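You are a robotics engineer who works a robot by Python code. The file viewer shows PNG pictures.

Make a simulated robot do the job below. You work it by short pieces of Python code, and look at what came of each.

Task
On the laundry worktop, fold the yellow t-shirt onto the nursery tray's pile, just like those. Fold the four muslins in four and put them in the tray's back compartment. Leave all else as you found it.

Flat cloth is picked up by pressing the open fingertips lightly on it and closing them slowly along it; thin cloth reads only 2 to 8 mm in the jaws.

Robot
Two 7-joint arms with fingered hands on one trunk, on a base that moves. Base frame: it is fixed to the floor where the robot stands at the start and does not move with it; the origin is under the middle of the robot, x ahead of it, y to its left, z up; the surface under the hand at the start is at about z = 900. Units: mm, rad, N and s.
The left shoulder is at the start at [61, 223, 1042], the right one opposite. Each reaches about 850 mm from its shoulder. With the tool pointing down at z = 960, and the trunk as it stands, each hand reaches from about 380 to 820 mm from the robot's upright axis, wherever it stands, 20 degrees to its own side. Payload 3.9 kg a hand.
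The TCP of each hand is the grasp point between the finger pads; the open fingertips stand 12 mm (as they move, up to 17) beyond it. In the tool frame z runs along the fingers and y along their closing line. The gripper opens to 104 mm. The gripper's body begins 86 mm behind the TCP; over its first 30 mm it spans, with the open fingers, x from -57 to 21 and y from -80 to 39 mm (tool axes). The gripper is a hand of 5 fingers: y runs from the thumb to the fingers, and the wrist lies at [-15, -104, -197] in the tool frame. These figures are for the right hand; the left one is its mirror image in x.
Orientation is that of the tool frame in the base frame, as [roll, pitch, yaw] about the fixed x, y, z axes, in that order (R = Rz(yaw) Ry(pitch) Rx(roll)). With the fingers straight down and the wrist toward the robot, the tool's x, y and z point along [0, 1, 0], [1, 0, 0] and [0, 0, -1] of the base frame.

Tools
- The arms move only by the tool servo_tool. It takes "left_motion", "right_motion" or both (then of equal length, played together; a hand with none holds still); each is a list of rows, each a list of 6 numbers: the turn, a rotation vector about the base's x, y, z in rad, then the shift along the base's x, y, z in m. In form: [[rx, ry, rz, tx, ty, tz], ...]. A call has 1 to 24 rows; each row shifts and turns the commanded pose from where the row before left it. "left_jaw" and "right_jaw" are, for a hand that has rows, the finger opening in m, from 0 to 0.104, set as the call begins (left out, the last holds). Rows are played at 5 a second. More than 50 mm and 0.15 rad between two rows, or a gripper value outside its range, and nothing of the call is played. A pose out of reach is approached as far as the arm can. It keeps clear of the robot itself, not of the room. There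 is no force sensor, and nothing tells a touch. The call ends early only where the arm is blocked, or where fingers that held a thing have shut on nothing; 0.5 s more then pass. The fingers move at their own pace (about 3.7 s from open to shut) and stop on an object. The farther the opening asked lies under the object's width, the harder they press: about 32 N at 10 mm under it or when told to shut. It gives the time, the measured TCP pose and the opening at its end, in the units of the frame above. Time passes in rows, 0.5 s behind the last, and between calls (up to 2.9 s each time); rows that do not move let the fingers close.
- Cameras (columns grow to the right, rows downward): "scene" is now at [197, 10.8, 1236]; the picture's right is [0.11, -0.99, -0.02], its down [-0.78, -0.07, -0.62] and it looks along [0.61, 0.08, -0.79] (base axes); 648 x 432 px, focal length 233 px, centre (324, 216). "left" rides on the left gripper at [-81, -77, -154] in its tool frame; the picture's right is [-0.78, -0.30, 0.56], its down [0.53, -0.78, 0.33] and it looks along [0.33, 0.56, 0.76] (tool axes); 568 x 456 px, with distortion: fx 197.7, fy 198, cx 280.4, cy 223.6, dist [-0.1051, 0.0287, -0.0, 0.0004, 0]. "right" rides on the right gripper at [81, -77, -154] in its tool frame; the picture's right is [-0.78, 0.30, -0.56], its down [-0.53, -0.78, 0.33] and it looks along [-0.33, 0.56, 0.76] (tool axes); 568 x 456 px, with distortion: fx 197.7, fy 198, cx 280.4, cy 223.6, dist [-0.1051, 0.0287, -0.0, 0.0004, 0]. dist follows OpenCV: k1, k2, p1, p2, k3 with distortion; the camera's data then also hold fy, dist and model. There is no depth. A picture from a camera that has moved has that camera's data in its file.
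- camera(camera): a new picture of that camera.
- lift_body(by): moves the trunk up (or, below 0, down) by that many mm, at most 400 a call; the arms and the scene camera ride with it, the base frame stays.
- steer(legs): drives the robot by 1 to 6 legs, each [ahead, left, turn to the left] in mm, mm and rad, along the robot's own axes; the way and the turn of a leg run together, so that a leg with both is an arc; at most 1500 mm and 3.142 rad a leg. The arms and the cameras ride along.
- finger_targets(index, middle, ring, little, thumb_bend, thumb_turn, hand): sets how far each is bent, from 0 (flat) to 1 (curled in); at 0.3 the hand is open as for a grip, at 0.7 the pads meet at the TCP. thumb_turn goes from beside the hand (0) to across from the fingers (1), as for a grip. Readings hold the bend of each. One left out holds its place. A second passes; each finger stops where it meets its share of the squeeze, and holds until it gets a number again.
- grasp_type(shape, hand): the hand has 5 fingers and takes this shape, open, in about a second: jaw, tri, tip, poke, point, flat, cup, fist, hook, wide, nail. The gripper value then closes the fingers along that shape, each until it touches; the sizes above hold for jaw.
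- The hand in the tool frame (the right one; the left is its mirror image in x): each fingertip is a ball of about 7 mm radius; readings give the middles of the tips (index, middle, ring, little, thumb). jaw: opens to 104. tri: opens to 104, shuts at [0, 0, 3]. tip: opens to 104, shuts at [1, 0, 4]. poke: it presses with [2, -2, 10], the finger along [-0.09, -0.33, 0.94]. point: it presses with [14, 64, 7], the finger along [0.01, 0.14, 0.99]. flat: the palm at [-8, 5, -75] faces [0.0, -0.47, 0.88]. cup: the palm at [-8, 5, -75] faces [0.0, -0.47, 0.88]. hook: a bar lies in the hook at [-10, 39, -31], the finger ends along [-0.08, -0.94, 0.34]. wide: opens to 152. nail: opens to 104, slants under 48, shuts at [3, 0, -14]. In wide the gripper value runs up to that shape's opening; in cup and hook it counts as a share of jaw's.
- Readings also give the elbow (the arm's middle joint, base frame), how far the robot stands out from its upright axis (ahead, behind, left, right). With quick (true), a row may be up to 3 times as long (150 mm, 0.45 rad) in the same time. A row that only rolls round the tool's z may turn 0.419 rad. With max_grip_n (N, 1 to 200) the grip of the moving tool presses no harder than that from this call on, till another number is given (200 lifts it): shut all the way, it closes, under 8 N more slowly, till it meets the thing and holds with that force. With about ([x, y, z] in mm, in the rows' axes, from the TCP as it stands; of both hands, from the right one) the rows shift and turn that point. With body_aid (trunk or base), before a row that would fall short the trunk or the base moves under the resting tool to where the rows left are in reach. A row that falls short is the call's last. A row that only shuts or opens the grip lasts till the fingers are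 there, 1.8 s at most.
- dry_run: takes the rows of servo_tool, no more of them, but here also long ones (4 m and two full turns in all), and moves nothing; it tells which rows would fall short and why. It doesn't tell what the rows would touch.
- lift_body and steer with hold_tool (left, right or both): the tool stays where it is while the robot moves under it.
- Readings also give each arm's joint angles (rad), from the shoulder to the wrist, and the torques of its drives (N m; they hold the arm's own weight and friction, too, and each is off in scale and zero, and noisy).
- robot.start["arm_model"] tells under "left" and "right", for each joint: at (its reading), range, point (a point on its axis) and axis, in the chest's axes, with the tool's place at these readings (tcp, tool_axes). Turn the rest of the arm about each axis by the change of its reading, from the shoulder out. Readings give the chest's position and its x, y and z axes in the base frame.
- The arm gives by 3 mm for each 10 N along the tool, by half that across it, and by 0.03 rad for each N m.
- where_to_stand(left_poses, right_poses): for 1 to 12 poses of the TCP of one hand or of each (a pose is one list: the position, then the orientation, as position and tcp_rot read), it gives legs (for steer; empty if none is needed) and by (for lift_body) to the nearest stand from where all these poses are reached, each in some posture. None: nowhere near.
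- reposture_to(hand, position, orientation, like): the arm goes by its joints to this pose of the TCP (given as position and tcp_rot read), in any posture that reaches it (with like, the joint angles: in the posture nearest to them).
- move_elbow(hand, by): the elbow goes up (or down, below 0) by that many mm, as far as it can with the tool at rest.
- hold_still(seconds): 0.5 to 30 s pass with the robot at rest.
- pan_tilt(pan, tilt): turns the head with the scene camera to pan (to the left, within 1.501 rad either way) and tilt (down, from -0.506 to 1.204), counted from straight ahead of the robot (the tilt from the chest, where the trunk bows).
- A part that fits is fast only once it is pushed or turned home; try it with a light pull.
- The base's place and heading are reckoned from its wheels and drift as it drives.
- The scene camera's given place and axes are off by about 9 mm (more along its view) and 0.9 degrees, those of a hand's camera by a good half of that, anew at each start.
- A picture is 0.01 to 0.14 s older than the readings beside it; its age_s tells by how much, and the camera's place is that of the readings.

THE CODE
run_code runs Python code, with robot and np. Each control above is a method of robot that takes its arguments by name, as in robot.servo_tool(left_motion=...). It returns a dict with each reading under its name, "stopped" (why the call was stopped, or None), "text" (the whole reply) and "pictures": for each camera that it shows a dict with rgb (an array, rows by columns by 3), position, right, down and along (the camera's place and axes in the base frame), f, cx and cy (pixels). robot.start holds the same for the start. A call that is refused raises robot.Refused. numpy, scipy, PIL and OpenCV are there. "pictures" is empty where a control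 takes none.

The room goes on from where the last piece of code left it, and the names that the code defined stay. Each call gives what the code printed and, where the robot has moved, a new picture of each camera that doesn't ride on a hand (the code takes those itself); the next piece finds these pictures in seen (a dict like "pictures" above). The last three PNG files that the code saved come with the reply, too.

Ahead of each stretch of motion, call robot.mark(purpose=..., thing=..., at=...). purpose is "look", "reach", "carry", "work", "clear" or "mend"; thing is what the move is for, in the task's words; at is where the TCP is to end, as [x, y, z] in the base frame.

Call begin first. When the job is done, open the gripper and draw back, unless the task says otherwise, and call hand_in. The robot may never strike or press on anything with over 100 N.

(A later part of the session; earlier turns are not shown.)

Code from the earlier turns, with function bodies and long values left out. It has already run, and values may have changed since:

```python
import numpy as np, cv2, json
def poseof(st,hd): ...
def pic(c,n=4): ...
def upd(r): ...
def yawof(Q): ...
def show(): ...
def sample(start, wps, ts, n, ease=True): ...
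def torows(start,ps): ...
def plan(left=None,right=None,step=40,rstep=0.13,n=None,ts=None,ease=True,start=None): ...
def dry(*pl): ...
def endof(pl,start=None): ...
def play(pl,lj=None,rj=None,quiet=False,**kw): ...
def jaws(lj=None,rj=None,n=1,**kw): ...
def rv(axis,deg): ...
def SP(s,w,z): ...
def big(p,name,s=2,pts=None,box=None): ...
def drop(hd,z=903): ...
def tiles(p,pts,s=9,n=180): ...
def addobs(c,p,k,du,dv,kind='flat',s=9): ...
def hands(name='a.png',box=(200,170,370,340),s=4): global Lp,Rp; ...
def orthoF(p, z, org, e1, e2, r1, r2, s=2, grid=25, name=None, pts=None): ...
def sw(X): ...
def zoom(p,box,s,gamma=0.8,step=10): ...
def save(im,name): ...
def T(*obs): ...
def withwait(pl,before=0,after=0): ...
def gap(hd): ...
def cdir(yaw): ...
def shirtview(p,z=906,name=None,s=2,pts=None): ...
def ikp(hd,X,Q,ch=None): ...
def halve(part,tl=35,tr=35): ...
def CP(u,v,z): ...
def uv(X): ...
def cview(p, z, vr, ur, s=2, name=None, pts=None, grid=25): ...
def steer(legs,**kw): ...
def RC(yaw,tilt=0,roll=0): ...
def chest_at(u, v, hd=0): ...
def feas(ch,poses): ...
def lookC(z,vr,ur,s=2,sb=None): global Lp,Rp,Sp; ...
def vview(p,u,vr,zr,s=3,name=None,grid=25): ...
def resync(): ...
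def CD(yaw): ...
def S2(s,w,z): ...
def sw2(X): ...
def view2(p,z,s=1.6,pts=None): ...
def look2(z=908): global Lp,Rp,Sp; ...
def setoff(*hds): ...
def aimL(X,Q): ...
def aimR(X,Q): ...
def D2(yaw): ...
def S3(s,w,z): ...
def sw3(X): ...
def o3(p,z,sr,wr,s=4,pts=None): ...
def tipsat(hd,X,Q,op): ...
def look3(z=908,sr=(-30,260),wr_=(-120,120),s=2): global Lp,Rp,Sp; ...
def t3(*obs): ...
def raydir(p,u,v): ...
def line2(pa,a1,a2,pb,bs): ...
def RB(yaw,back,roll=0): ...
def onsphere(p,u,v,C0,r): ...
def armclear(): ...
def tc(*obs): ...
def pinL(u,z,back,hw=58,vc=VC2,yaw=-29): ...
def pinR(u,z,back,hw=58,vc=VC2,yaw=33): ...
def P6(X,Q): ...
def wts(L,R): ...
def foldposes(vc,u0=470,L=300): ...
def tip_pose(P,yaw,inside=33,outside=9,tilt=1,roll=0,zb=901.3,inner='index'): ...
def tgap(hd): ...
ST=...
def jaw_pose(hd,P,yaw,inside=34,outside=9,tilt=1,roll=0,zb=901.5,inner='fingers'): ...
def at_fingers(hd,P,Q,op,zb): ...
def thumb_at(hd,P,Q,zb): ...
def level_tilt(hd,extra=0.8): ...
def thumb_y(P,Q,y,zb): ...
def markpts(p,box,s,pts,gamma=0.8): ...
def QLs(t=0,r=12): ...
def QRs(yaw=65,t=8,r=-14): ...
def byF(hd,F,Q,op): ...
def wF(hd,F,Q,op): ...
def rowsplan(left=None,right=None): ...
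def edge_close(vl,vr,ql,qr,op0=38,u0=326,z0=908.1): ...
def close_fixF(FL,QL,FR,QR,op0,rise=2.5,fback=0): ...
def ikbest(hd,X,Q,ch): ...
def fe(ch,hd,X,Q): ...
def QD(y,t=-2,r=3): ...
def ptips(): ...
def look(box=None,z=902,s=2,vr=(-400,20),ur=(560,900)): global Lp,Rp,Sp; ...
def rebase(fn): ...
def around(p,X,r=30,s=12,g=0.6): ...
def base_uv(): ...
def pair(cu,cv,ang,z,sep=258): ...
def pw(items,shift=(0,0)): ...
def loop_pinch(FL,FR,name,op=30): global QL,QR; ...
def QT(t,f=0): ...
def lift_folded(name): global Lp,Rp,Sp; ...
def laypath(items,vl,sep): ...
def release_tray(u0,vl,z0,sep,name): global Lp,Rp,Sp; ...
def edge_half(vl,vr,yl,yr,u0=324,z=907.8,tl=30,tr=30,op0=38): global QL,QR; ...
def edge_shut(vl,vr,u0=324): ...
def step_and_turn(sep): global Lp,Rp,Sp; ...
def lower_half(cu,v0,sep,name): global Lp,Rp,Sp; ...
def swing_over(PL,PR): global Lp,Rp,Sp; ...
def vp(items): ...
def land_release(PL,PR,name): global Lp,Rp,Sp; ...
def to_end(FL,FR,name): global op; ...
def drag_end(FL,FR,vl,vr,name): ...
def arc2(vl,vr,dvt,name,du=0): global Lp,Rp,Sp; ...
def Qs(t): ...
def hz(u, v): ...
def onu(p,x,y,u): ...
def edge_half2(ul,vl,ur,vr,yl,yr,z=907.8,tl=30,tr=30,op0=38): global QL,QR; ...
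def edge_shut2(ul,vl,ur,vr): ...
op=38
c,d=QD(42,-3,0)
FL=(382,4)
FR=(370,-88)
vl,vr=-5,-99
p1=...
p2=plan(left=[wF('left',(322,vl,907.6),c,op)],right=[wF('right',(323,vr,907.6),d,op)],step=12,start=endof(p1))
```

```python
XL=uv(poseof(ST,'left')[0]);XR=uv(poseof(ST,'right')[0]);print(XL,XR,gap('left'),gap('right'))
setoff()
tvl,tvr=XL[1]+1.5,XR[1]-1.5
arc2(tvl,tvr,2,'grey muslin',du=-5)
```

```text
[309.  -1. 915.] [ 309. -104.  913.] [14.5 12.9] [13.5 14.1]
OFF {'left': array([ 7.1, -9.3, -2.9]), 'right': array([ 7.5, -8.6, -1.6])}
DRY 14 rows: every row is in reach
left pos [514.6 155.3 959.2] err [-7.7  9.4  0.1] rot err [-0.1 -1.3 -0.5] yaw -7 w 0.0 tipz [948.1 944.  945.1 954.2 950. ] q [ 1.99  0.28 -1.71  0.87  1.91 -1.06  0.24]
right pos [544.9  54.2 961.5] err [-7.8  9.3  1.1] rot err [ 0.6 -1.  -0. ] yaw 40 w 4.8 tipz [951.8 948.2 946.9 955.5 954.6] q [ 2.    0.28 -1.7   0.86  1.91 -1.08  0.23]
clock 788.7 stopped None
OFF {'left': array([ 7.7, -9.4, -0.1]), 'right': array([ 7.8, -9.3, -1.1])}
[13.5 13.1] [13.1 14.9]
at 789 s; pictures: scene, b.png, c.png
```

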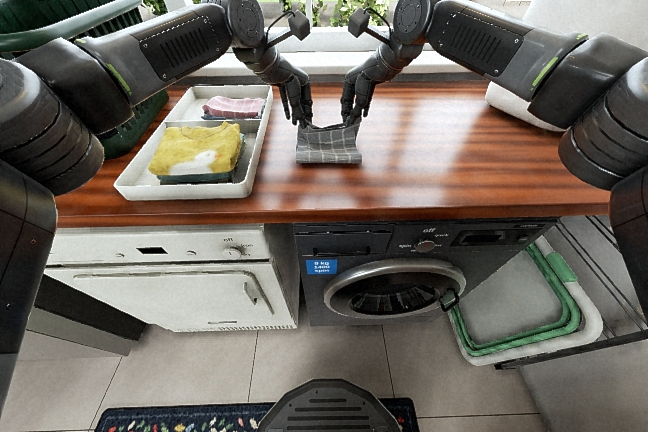

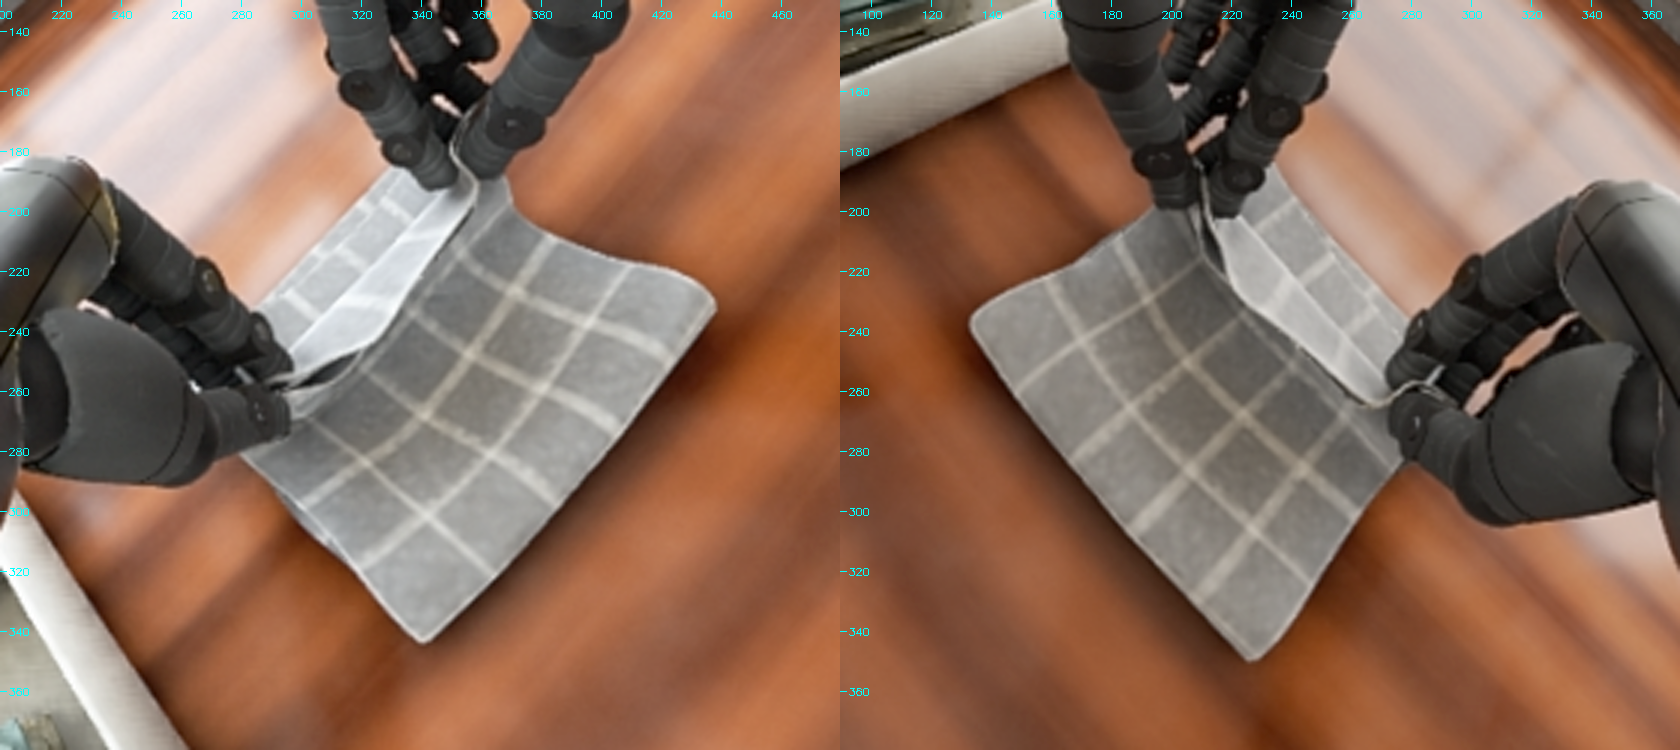

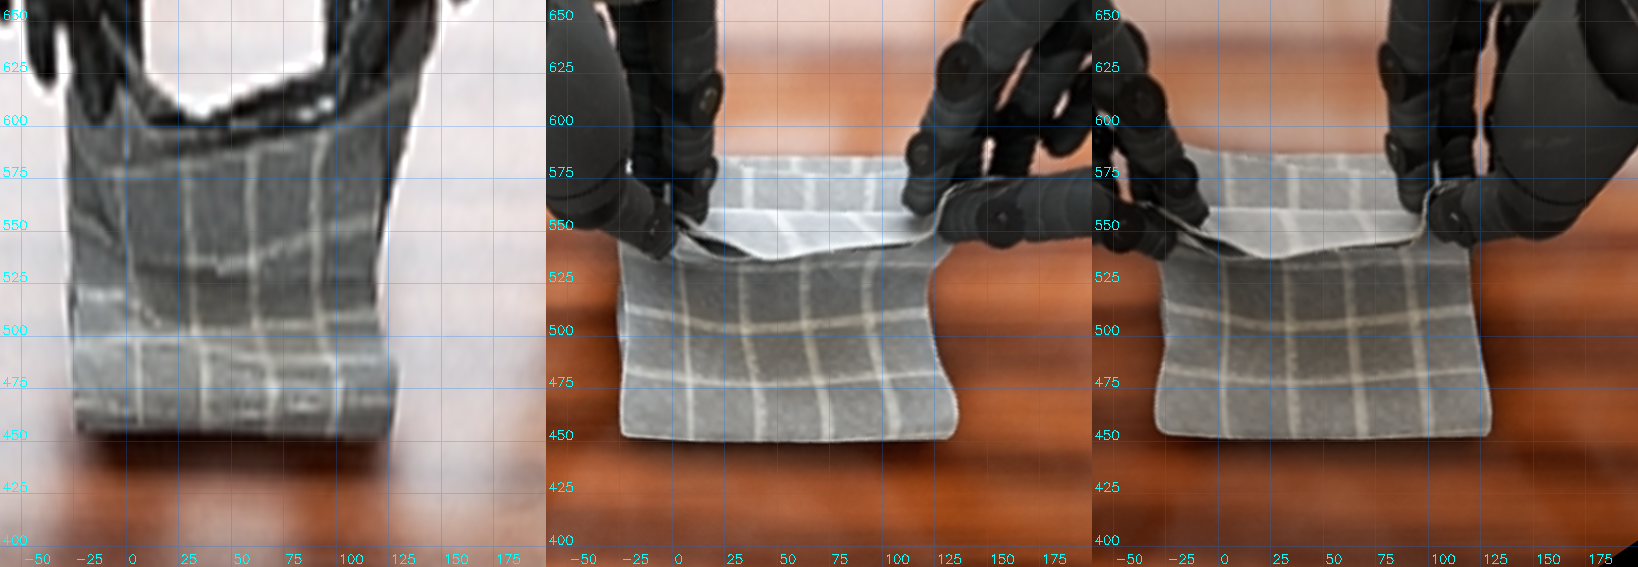

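```python
def Qs(t): return RC(-22,t,-14),RC(22,t,14)
a,b=Qs(-6)
gl,gr=2.5,-104.5
pl=plan(left=[aimL(CP(557,gl,945),a),aimL(CP(569,gl,925),a)],right=[aimR(CP(556,gr,946),b),aimR(CP(566,gr,925),b)],step=16)
if dry(pl):
    play(pl);print(gap('left'),gap('right'))
    Sp=pic('scene');Lp=pic('left');Rp=pic('right')
    save(np.hstack([zoom(Lp,(200,130,480,380),3,step=20),zoom(Rp,(90,130,370,380),3,step=20)]),'b.png')
    save(np.hstack([cview(p,904,(-200,60),(390,660),s=2.1) for p in (Sp,Lp,Rp)]),'c.png')
```

```text
DRY 4 rows: every row is in reach
left pos [546.  164.1 925.5] err [-6.5  9.5  0.6] rot err [-0.2 -1.3 -0.5] yaw -7 w 0.0 tipz [916.  910.2 911.3 920.4 916.3] q [ 1.9   0.15 -1.66  0.58  1.92 -1.08  0.06]
right pos [572.9  60.8 925.7] err [-7.3  9.5  1.8] rot err [ 0.6 -1.  -0. ] yaw 40 w 4.4 tipz [916.  912.4 911.1 919.7 918.6] q [ 1.9   0.18 -1.67  0.64  1.91 -1.07  0.09]
clock 790.0 stopped None
[11.5 13.1] [11.8 13.6]
at 790 s; pictures: scene, b.png, c.png
```

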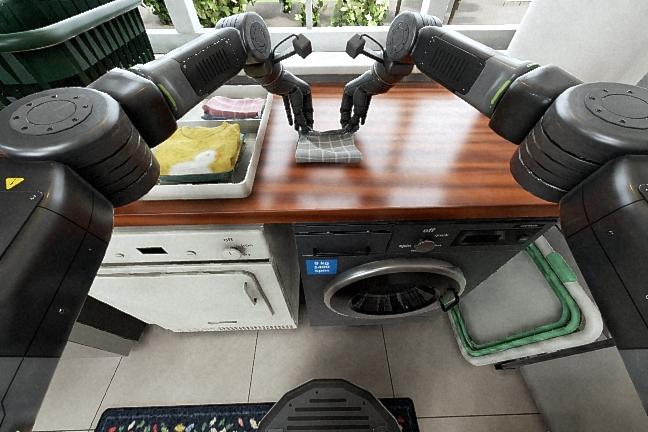

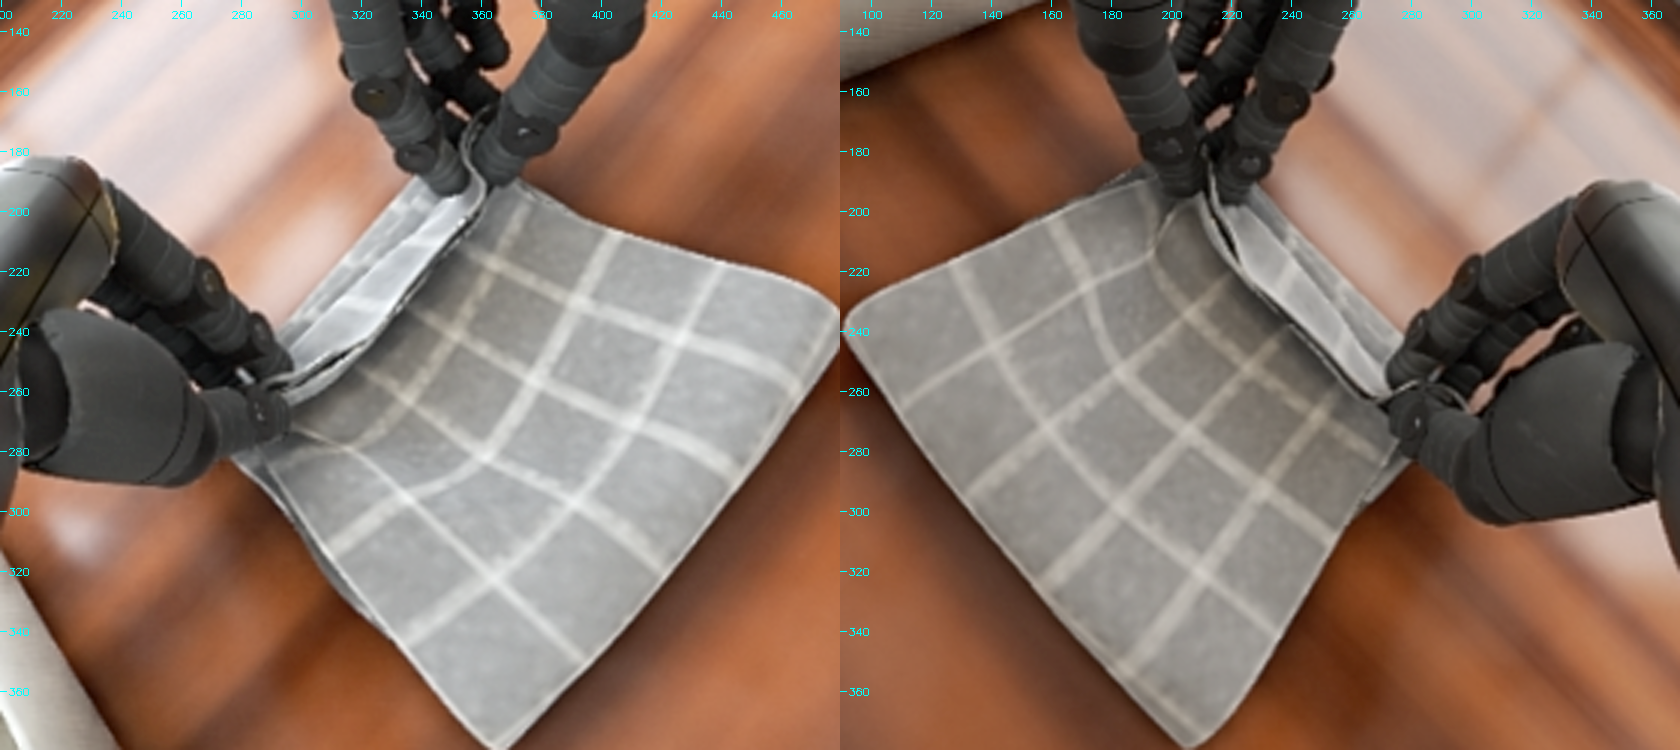

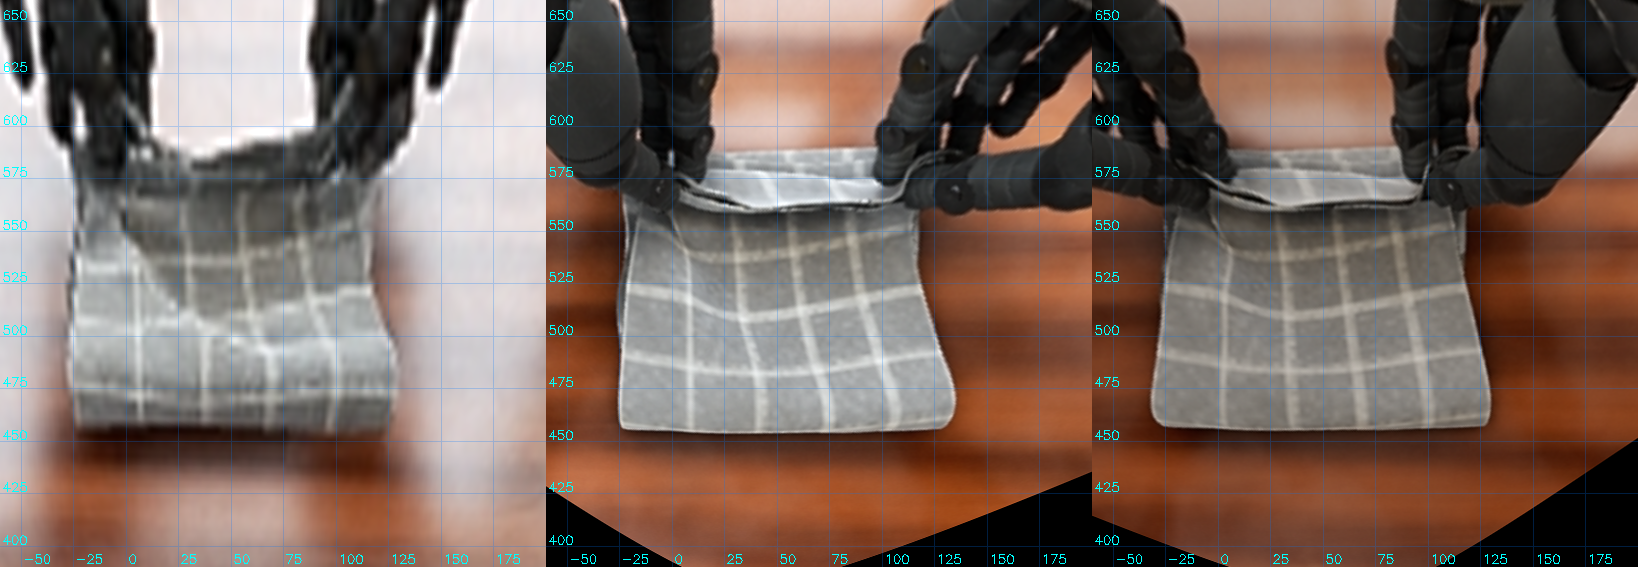

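```python
L=[];R=[]
for du,z,t in [(-2,924,-6),(-1,925,-5),(3,926,-3),(8,929,-1),(13,934,1),(15,946,4),(11,966,6),(-6,985,7)]:
    a,b=Qs(t);L.append(aimL(CP(568+du,gl,z),a));R.append(aimR(CP(565+du,gr,z),b))
pl=rowsplan(L,R)
if dry(pl):
    robot.mark(purpose='clear',thing='grey muslin',at=CP(560,-51,985).tolist())
    play(pl,lj=30,rj=30);print(gap('left'),gap('right'))
    Sp=pic('scene');Lp=pic('left');Rp=pic('right')
    save(np.hstack([zoom(Lp,(200,130,480,380),3,step=20),zoom(Rp,(90,130,370,380),3,step=20)]),'b.png')
    save(np.hstack([cview(p,908,(-200,60),(390,660),s=2.1) for p in (Sp,Lp,Rp)]),'c.png')
```

```text
DRY 8 rows: every row is in reach
left pos [537.8 161.9 985.9] err [-8.   9.2  1. ] rot err [ 0.1 -1.1 -0.4] yaw -4 w 30.4 tipz [979.8 974.5 975.5 983.8 973.2] q [ 2.04  0.36 -1.75  1.02  1.81 -0.83  0.37]
right pos [565.7  57.9 986.6] err [-7.8  8.6  2.7] rot err [ 0.3 -1.2 -0.1] yaw 37 w 30.4 tipz [980.1 977.8 975.7 984.6 973.2] q [ 2.04  0.38 -1.73  1.05  1.78 -0.84  0.38]
clock 792.9 stopped None
[44.7 44.5] [45.7 44.9]
at 793 s; pictures: scene, b.png, c.png
```

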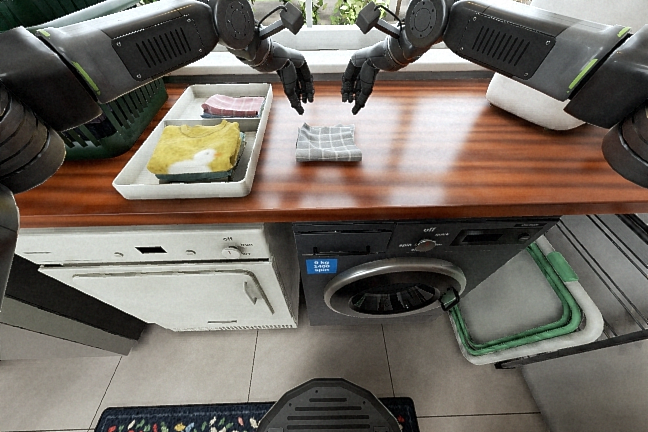

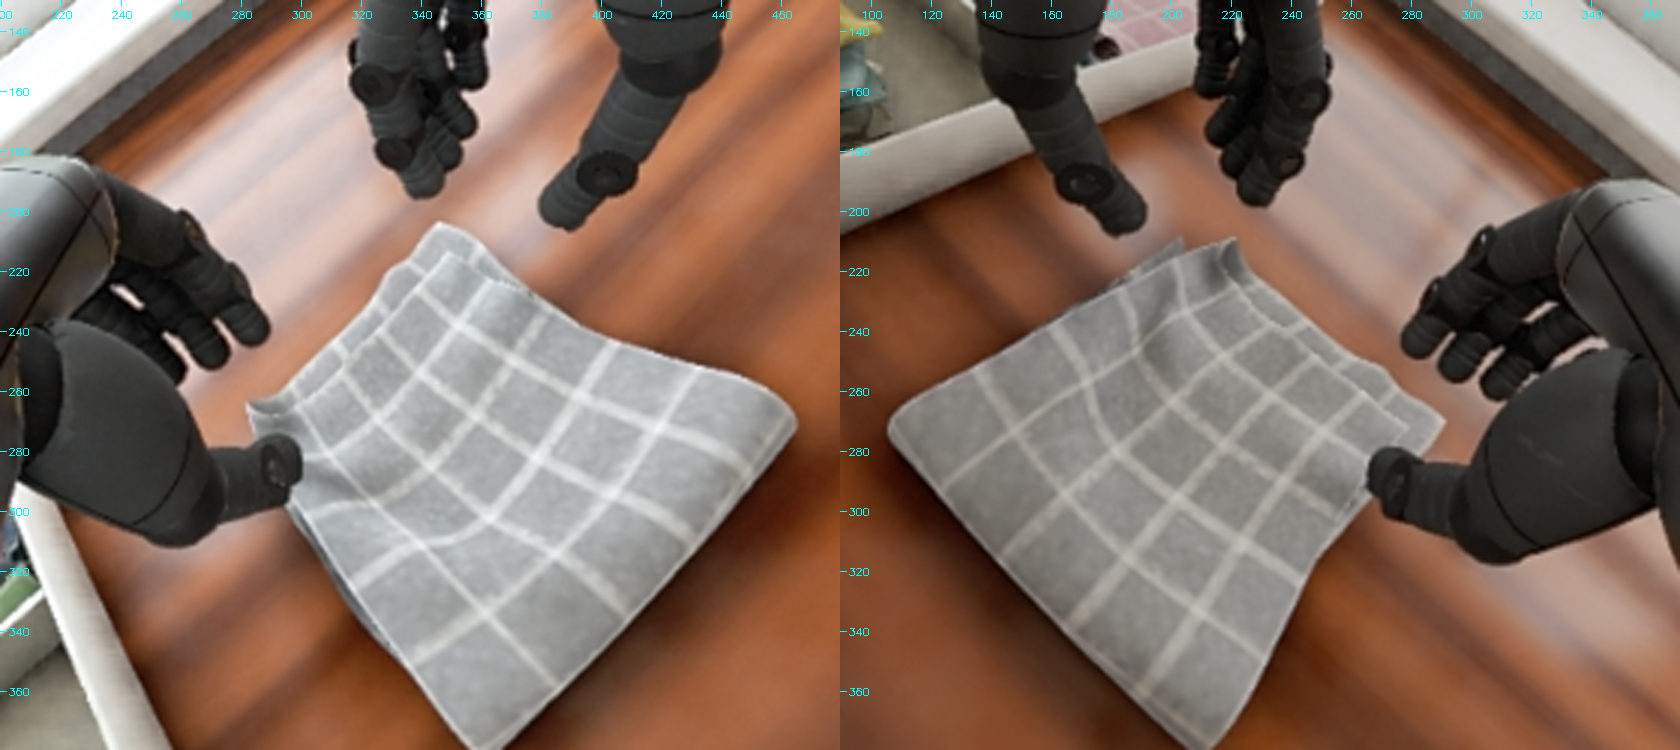

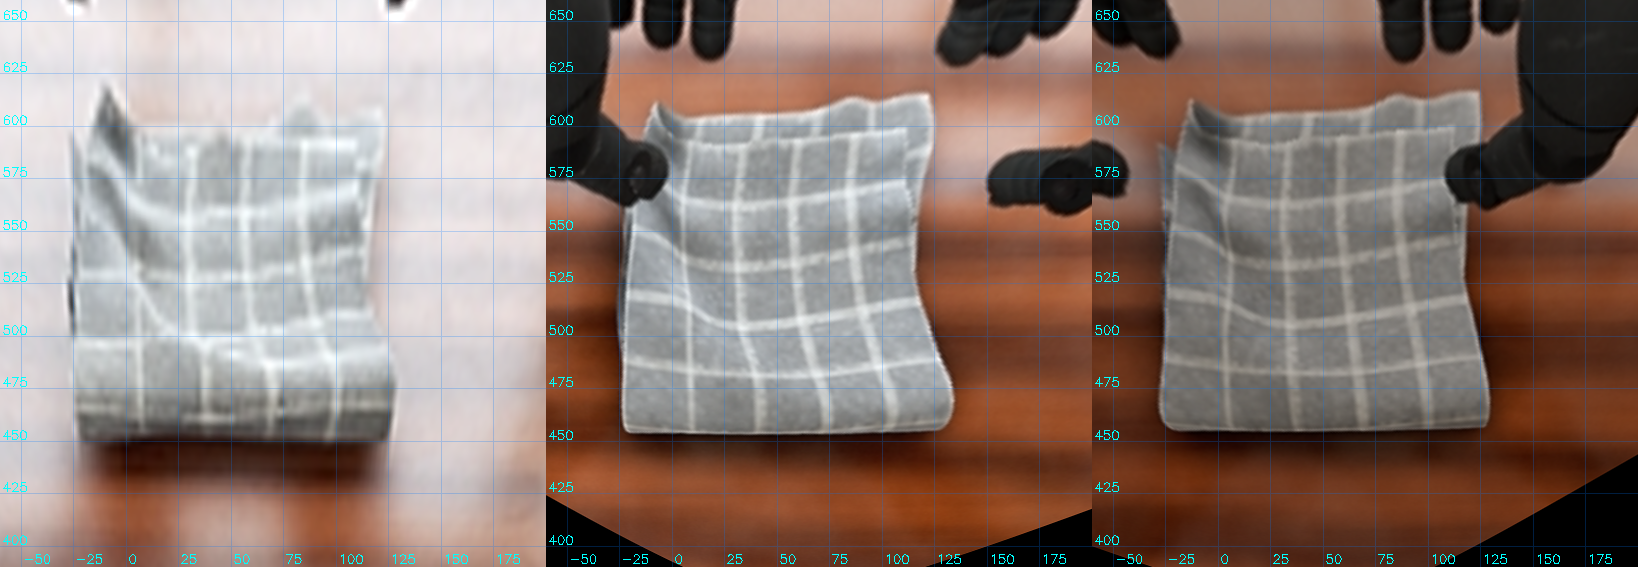

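```python
setoff()
loop_pinch((480,4),(482,-96),'grey muslin')
```

```text
OFF {'left': array([ 8. , -9.2, -1. ]), 'right': array([ 7.8, -8.6, -2.7])}
DRY 6 rows: every row is in reach
OFF {'left': array([ 8.2, -8.8, -1.5]), 'right': array([ 7.3, -9. , -1.7])}
left [[478.1, -3.8, 912.8], [483.9, 12.8, 911.0], [489.9, 26.0, 915.0], [495.9, 43.1, 927.1], [437.9, 16.4, 909.5]]
right [[477.9, -88.7, 912.7], [486.4, -103.4, 912.8], [496.6, -118.5, 913.2], [505.6, -130.5, 924.2], [443.1, -118.8, 908.8]]
left pos [449.5 137.5 917. ] err [-7.6  9.1  1.6] rot err [-0.2 -1.1 -0.7] yaw -3 w 0.0 tipz [906.2 904.6 909.3 920.6 904.9] q [ 2.19  0.46 -2.02  1.58  1.4  -0.79  0.96]
right pos [480.4  40.1 916.7] err [-7.1  9.2  1.6] rot err [ 0.8 -1.1  0.3] yaw 49 w 0.0 tipz [906.6 904.8 905.8 917.9 904.4] q [ 2.04  0.53 -1.84  1.49  1.62 -0.76  0.46]
clock 799.4 stopped None
[11.8 12. ] [12.  10.4]
at 800 s; pictures: scene, a.png, b.png
```

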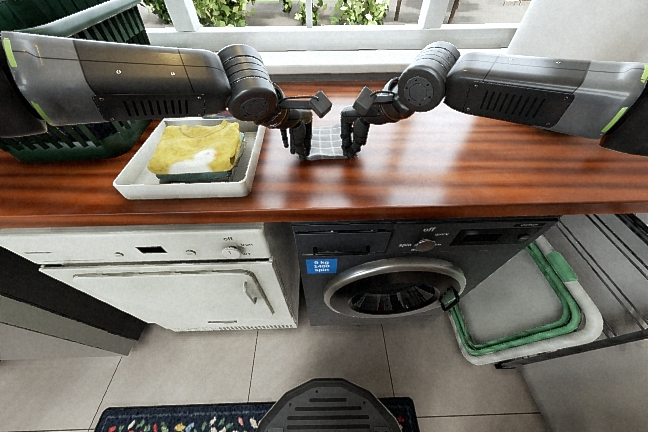

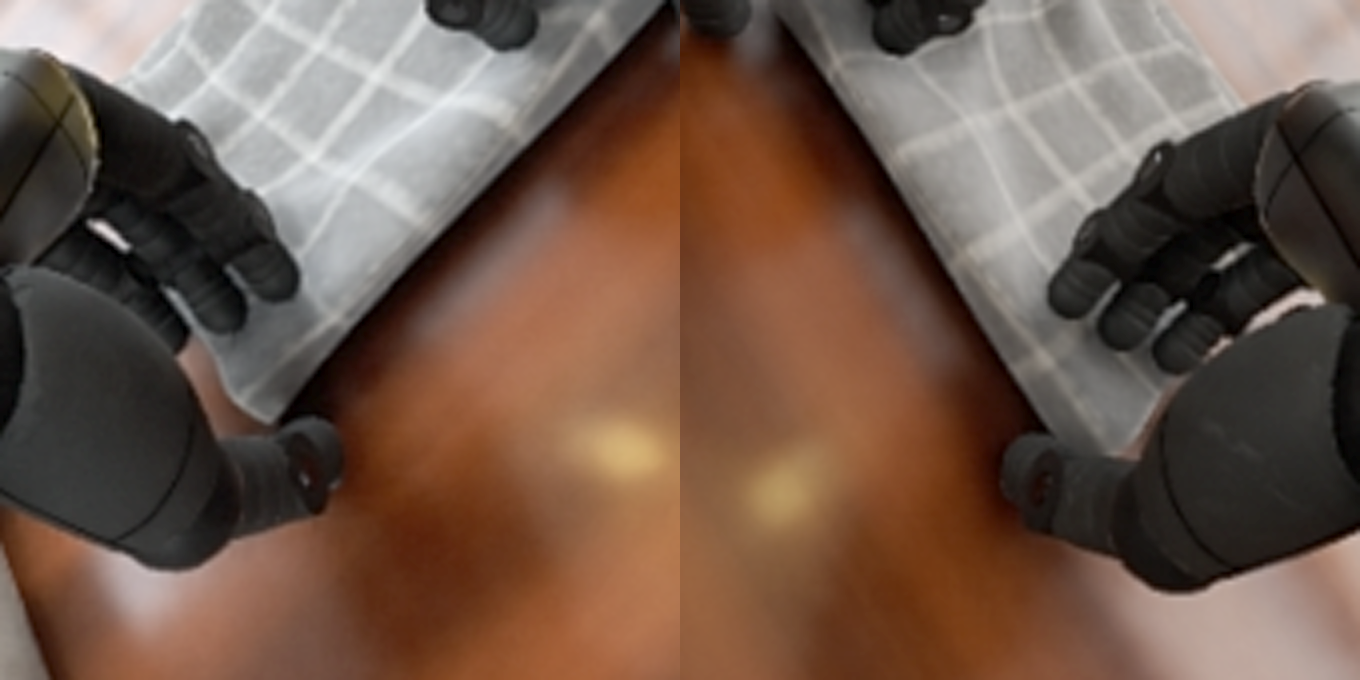

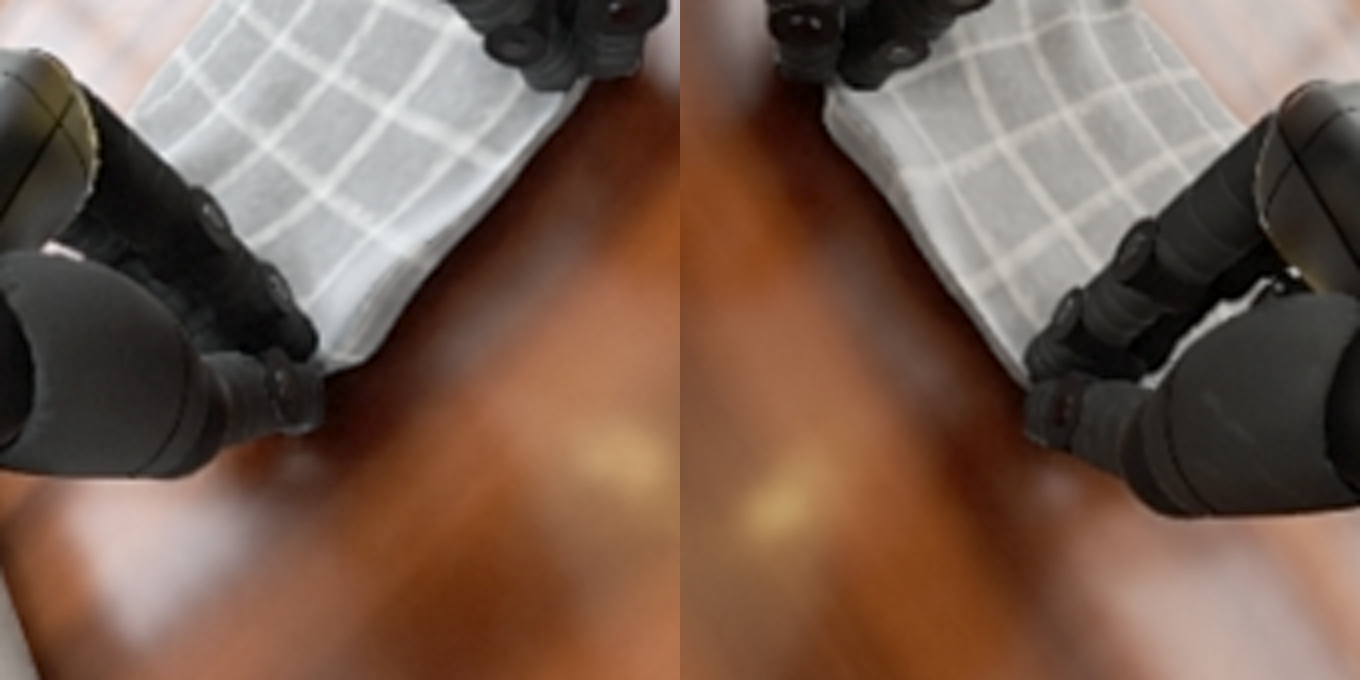

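```python
XL=uv(poseof(ST,'left')[0]);XR=uv(poseof(ST,'right')[0]);print(XL,XR)
Lw=[];Rw=[]
for du,dv,z,t,f in [(4,0,945,10,0),(35,0,1010,18,.3),(70,4,1084,25,.7),(100,25,1140,29,1)]:
    Lw.append(aimL(CP(XL[0]+du,XL[1]+1+dv,z),RC(-19+15*f,t,-2+2*f)));Rw.append(aimR(CP(XR[0]+du,XR[1]-1+dv,z),RC(33+9*f,t,6+4*f)))
pl=plan(left=Lw,right=Rw,step=25)
if dry(pl):
    robot.mark(purpose='carry',thing='grey muslin',at=CP(642,207,972).tolist())
    play(pl);setoff();print(gap('left'),gap('right'),armclear())
    Sp=pic('scene');Lp=pic('left');Rp=pic('right')
    save(np.hstack([zoom(Lp,(200,130,480,380),3,step=20),zoom(Rp,(90,130,370,380),3,step=20)]),'b.png')
```

```text
[470.   4. 917.] [472. -98. 917.]
DRY 12 rows: every row is in reach
left pos [ 538.2  192.2 1139.1] err [-8.  10.4  0.6] rot err [ 0.5 -1.1 -0.5] yaw 12 w 0.0 tipz [1129.8 1129.6 1132.3 1143.8 1124.6] q [ 2.4   0.34 -1.97  1.26  1.22 -0.85  1.11]
right pos [ 568.3   92.  1141.1] err [-8.4  9.5  2.8] rot err [ 1.  -1.2 -0.2] yaw 53 w 0.0 tipz [1132.1 1129.9 1128.4 1138.4 1126.8] q [ 2.07  0.35 -1.47  0.89  1.99 -0.77 -0.13]
clock 803.3 stopped None
OFF {'left': array([  8. , -10.4,  -0.6]), 'right': array([ 8.4, -9.5, -2.8])}
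[11.8  8.7] [9.4 9.6] (array([ 383.,   60., 1257.]), array([ 161.,  268., 1227.]), 347)
at 804 s; pictures: scene, b.png
```

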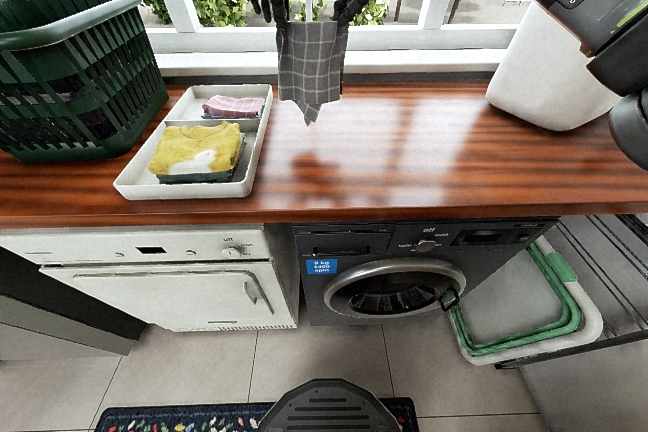

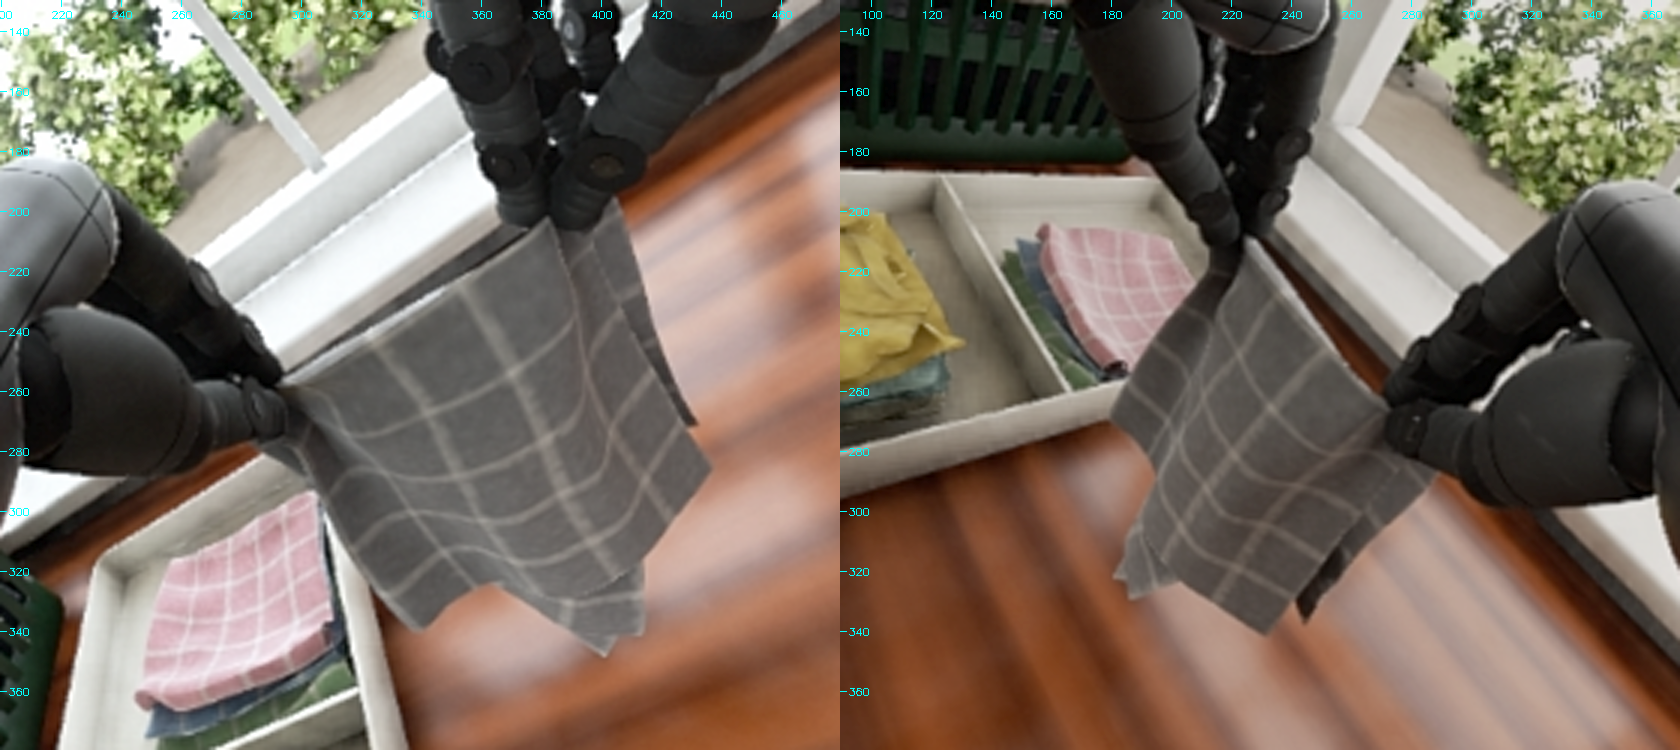

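```python
Sp=pic('scene',8);Lp=pic('left',8);Rp=pic('right',8)
print('hands',uv(poseof(ST,'left')[0]),uv(poseof(ST,'right')[0]));ptips()
print('B?',tc((Lp,402,348.7),(Rp,186.3,329.7)),tc((Lp,402,348.7),(Rp,181,322.3)))
print('B?',tc((Lp,414.3,341.3),(Rp,186.3,329.7)),tc((Lp,414.3,341.3),(Rp,181,322.3)))
print('A1',tc((Lp,437,285.5),(Rp,232.5,341.5)),'A2',tc((Lp,432.5,271.5),(Rp,245.5,337)))
print('leftbottom',tc((Lp,340,339.5),(Rp,180,268)))
save(np.hstack([zoom(Sp,(255,0,375,140),7,gamma=0.6,step=10),zoom(Rp,(165,200,305,340),7,gamma=0.55,step=10)]),'a.png')
save(zoom(Lp,(270,180,450,360),6,gamma=0.55,step=10),'b.png')
```

```text
hands [ 571.   31. 1139.] [ 571.  -73. 1141.]
left [[577.2, 26.8, 1136.8], [575.0, 42.3, 1136.6], [572.1, 59.4, 1139.3], [569.7, 74.2, 1150.8], [566.9, 31.5, 1131.6]]
right [[569.9, -66.4, 1139.1], [580.6, -78.3, 1136.9], [589.8, -93.5, 1135.4], [596.4, -108.9, 1145.4], [567.5, -76.3, 1133.8]]
B? ([588.0, 4.0, 865.0], array([1.9, 1.9])) ([557.0, -3.0, 933.0], array([1.4, 1.4]))
B? ([553.0, -22.0, 948.0], array([1.1, 1.1])) ([533.0, -25.0, 991.0], array([0.7, 0.7]))
A1 ([577.0, -80.0, 988.0], array([1.3, 1.3])) A2 ([592.0, -86.0, 995.0], array([1.9, 1.9]))
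leftbottom ([568.0, 53.0, 995.0], array([1.3, 1.3]))
at 804 s; pictures: a.png, b.png
```

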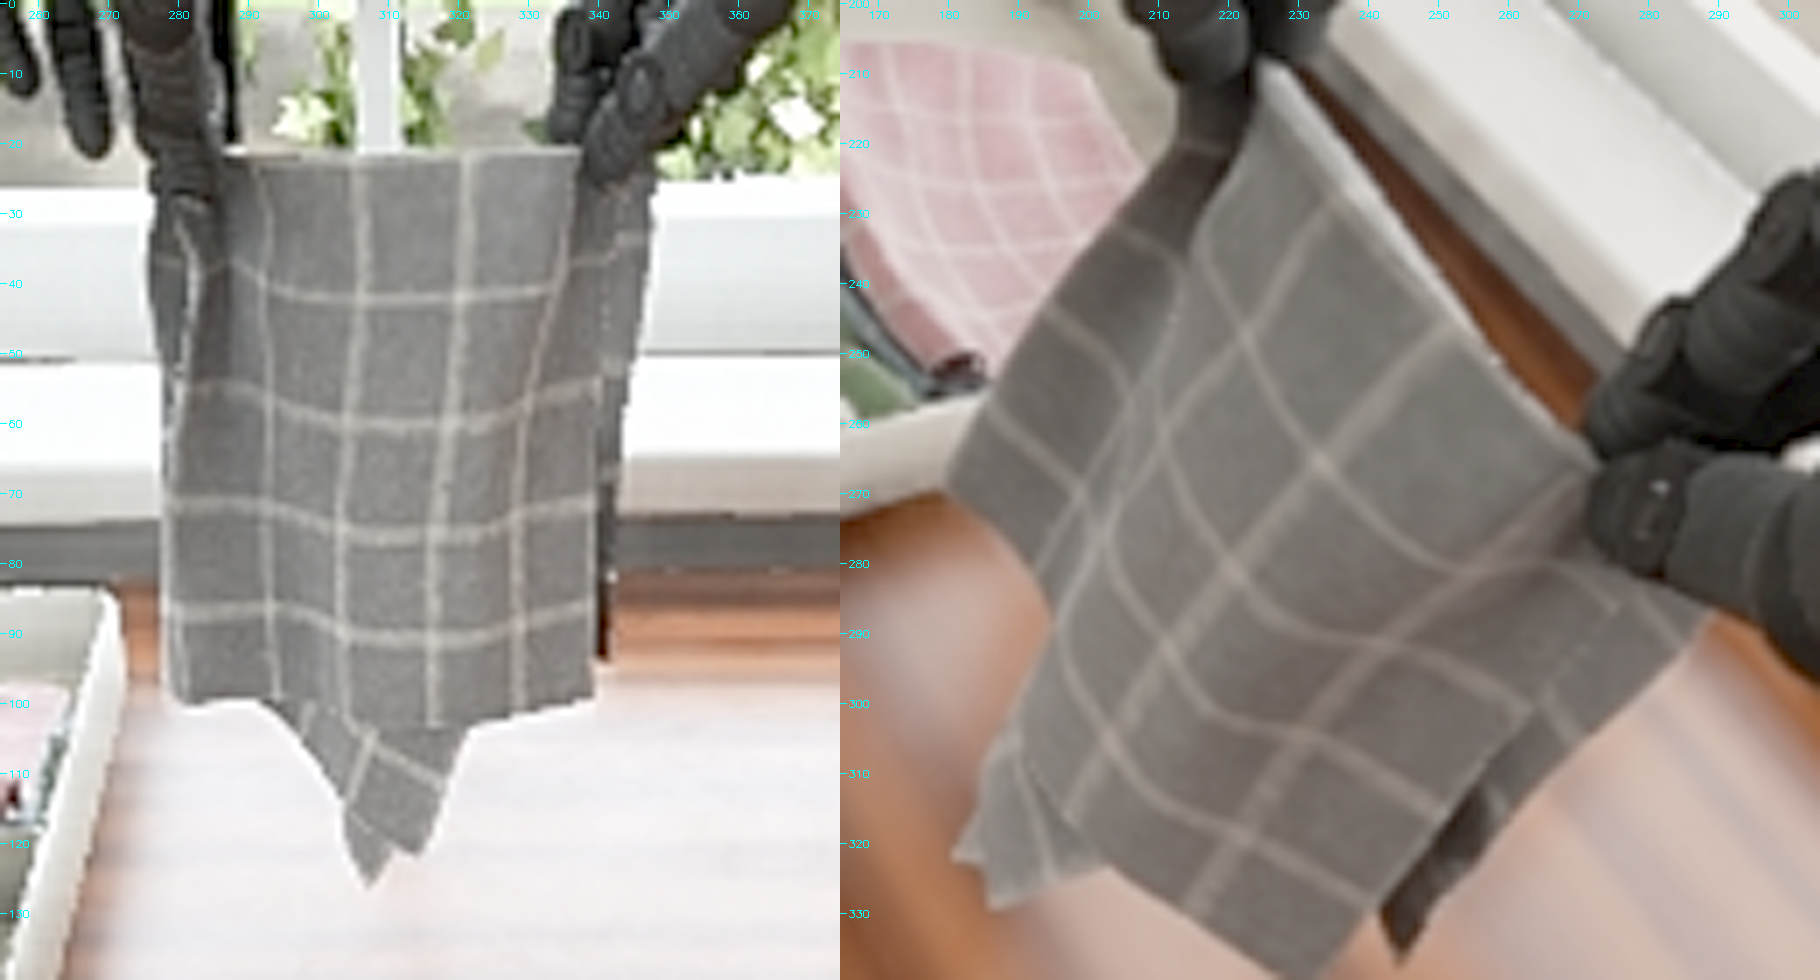

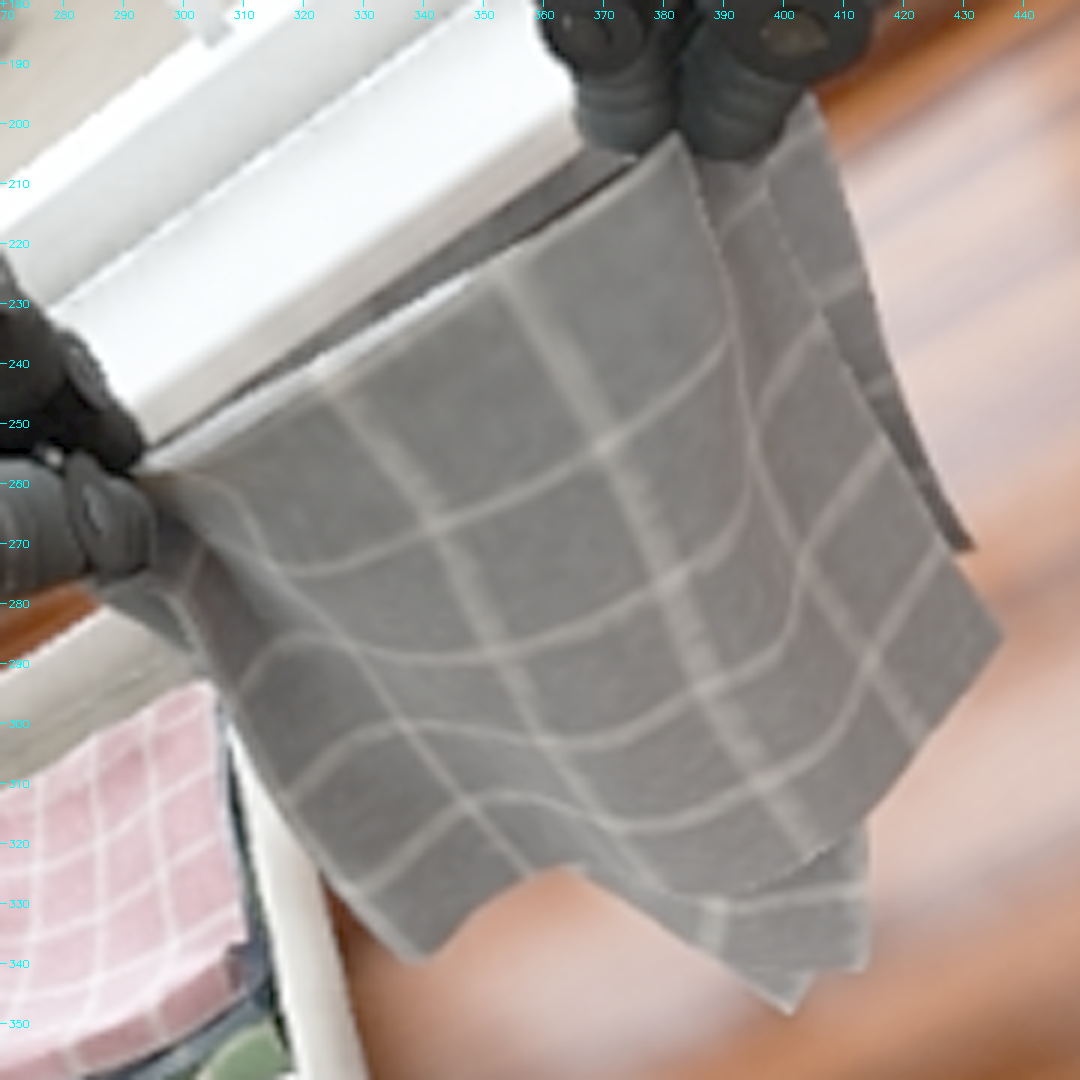

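```python
QLn=RC(-6,28,0);QRn=RC(40,25,9)
Lw=[];Rw=[]
for th,f in ((20,.5),(41,1)):
    l=np.array([571-4*f,31,1139+11*f]);r=l+[0,-102*np.cos(np.radians(th)),-102*np.sin(np.radians(th))]
    Lw.append(aimL(CP(*l),RC(-4-2*f,29-f,0)));Rw.append(aimR(CP(*r),RC(42-2*f,29-4*f,10-f)))
    cl=Lw[-1][0]+Lw[-1][1]@[-81,-77,-154];cr=Rw[-1][0]+Rw[-1][1]@[81,-77,-154];print(r.round(),np.linalg.norm(cl-cr).round(),uv(cl),uv(cr))
pl=plan(left=Lw,right=Rw,step=14)
if dry(pl):
    robot.mark(purpose='mend',thing='grey muslin',at=CP(*r).tolist())
    play(withwait(pl,after=2));setoff();print(gap('left'),gap('right'))
    Sp=pic('scene',8);Lp=pic('left',8);Rp=pic('right',8)
    save(np.hstack([zoom(Sp,(245,0,375,140),6,gamma=0.6,step=10),zoom(Rp,(150,130,320,340),4,gamma=0.55,step=10)]),'a.png')
    save(zoom(Lp,(260,180,480,400),4.5,gamma=0.55,step=10),'b.png')
```

```text
[ 569.  -65. 1110.] 73.0 [ 426.  -50. 1243.] [ 429. -120. 1221.]
[ 567.  -46. 1083.] 70.0 [ 424.  -47. 1249.] [ 428.  -96. 1199.]
DRY 6 rows: every row is in reach
left pos [ 535.7  189.5 1149.5] err [-7.2  9.1  0.1] rot err [ 0.7 -1.3 -0.4] yaw 10 w 0.0 tipz [1140.1 1139.9 1142.8 1154.4 1135.1] q [ 2.4   0.35 -1.94  1.24  1.27 -0.85  1.02]
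right pos [ 557.5  116.9 1082.1] err [-7.7  9.4  1.8] rot err [ 0.9 -1.1 -0.1] yaw 52 w 0.0 tipz [1072.8 1070.8 1069.8 1080.4 1068.2] q [ 2.03  0.33 -1.55  0.99  1.87 -0.7   0.02]
clock 806.5 stopped None
OFF {'left': array([ 7.2, -9.1, -0.1]), 'right': array([ 7.7, -9.4, -1.8])}
[11.8  8.7] [9.4 9.6]
at 807 s; pictures: scene, a.png, b.png
```

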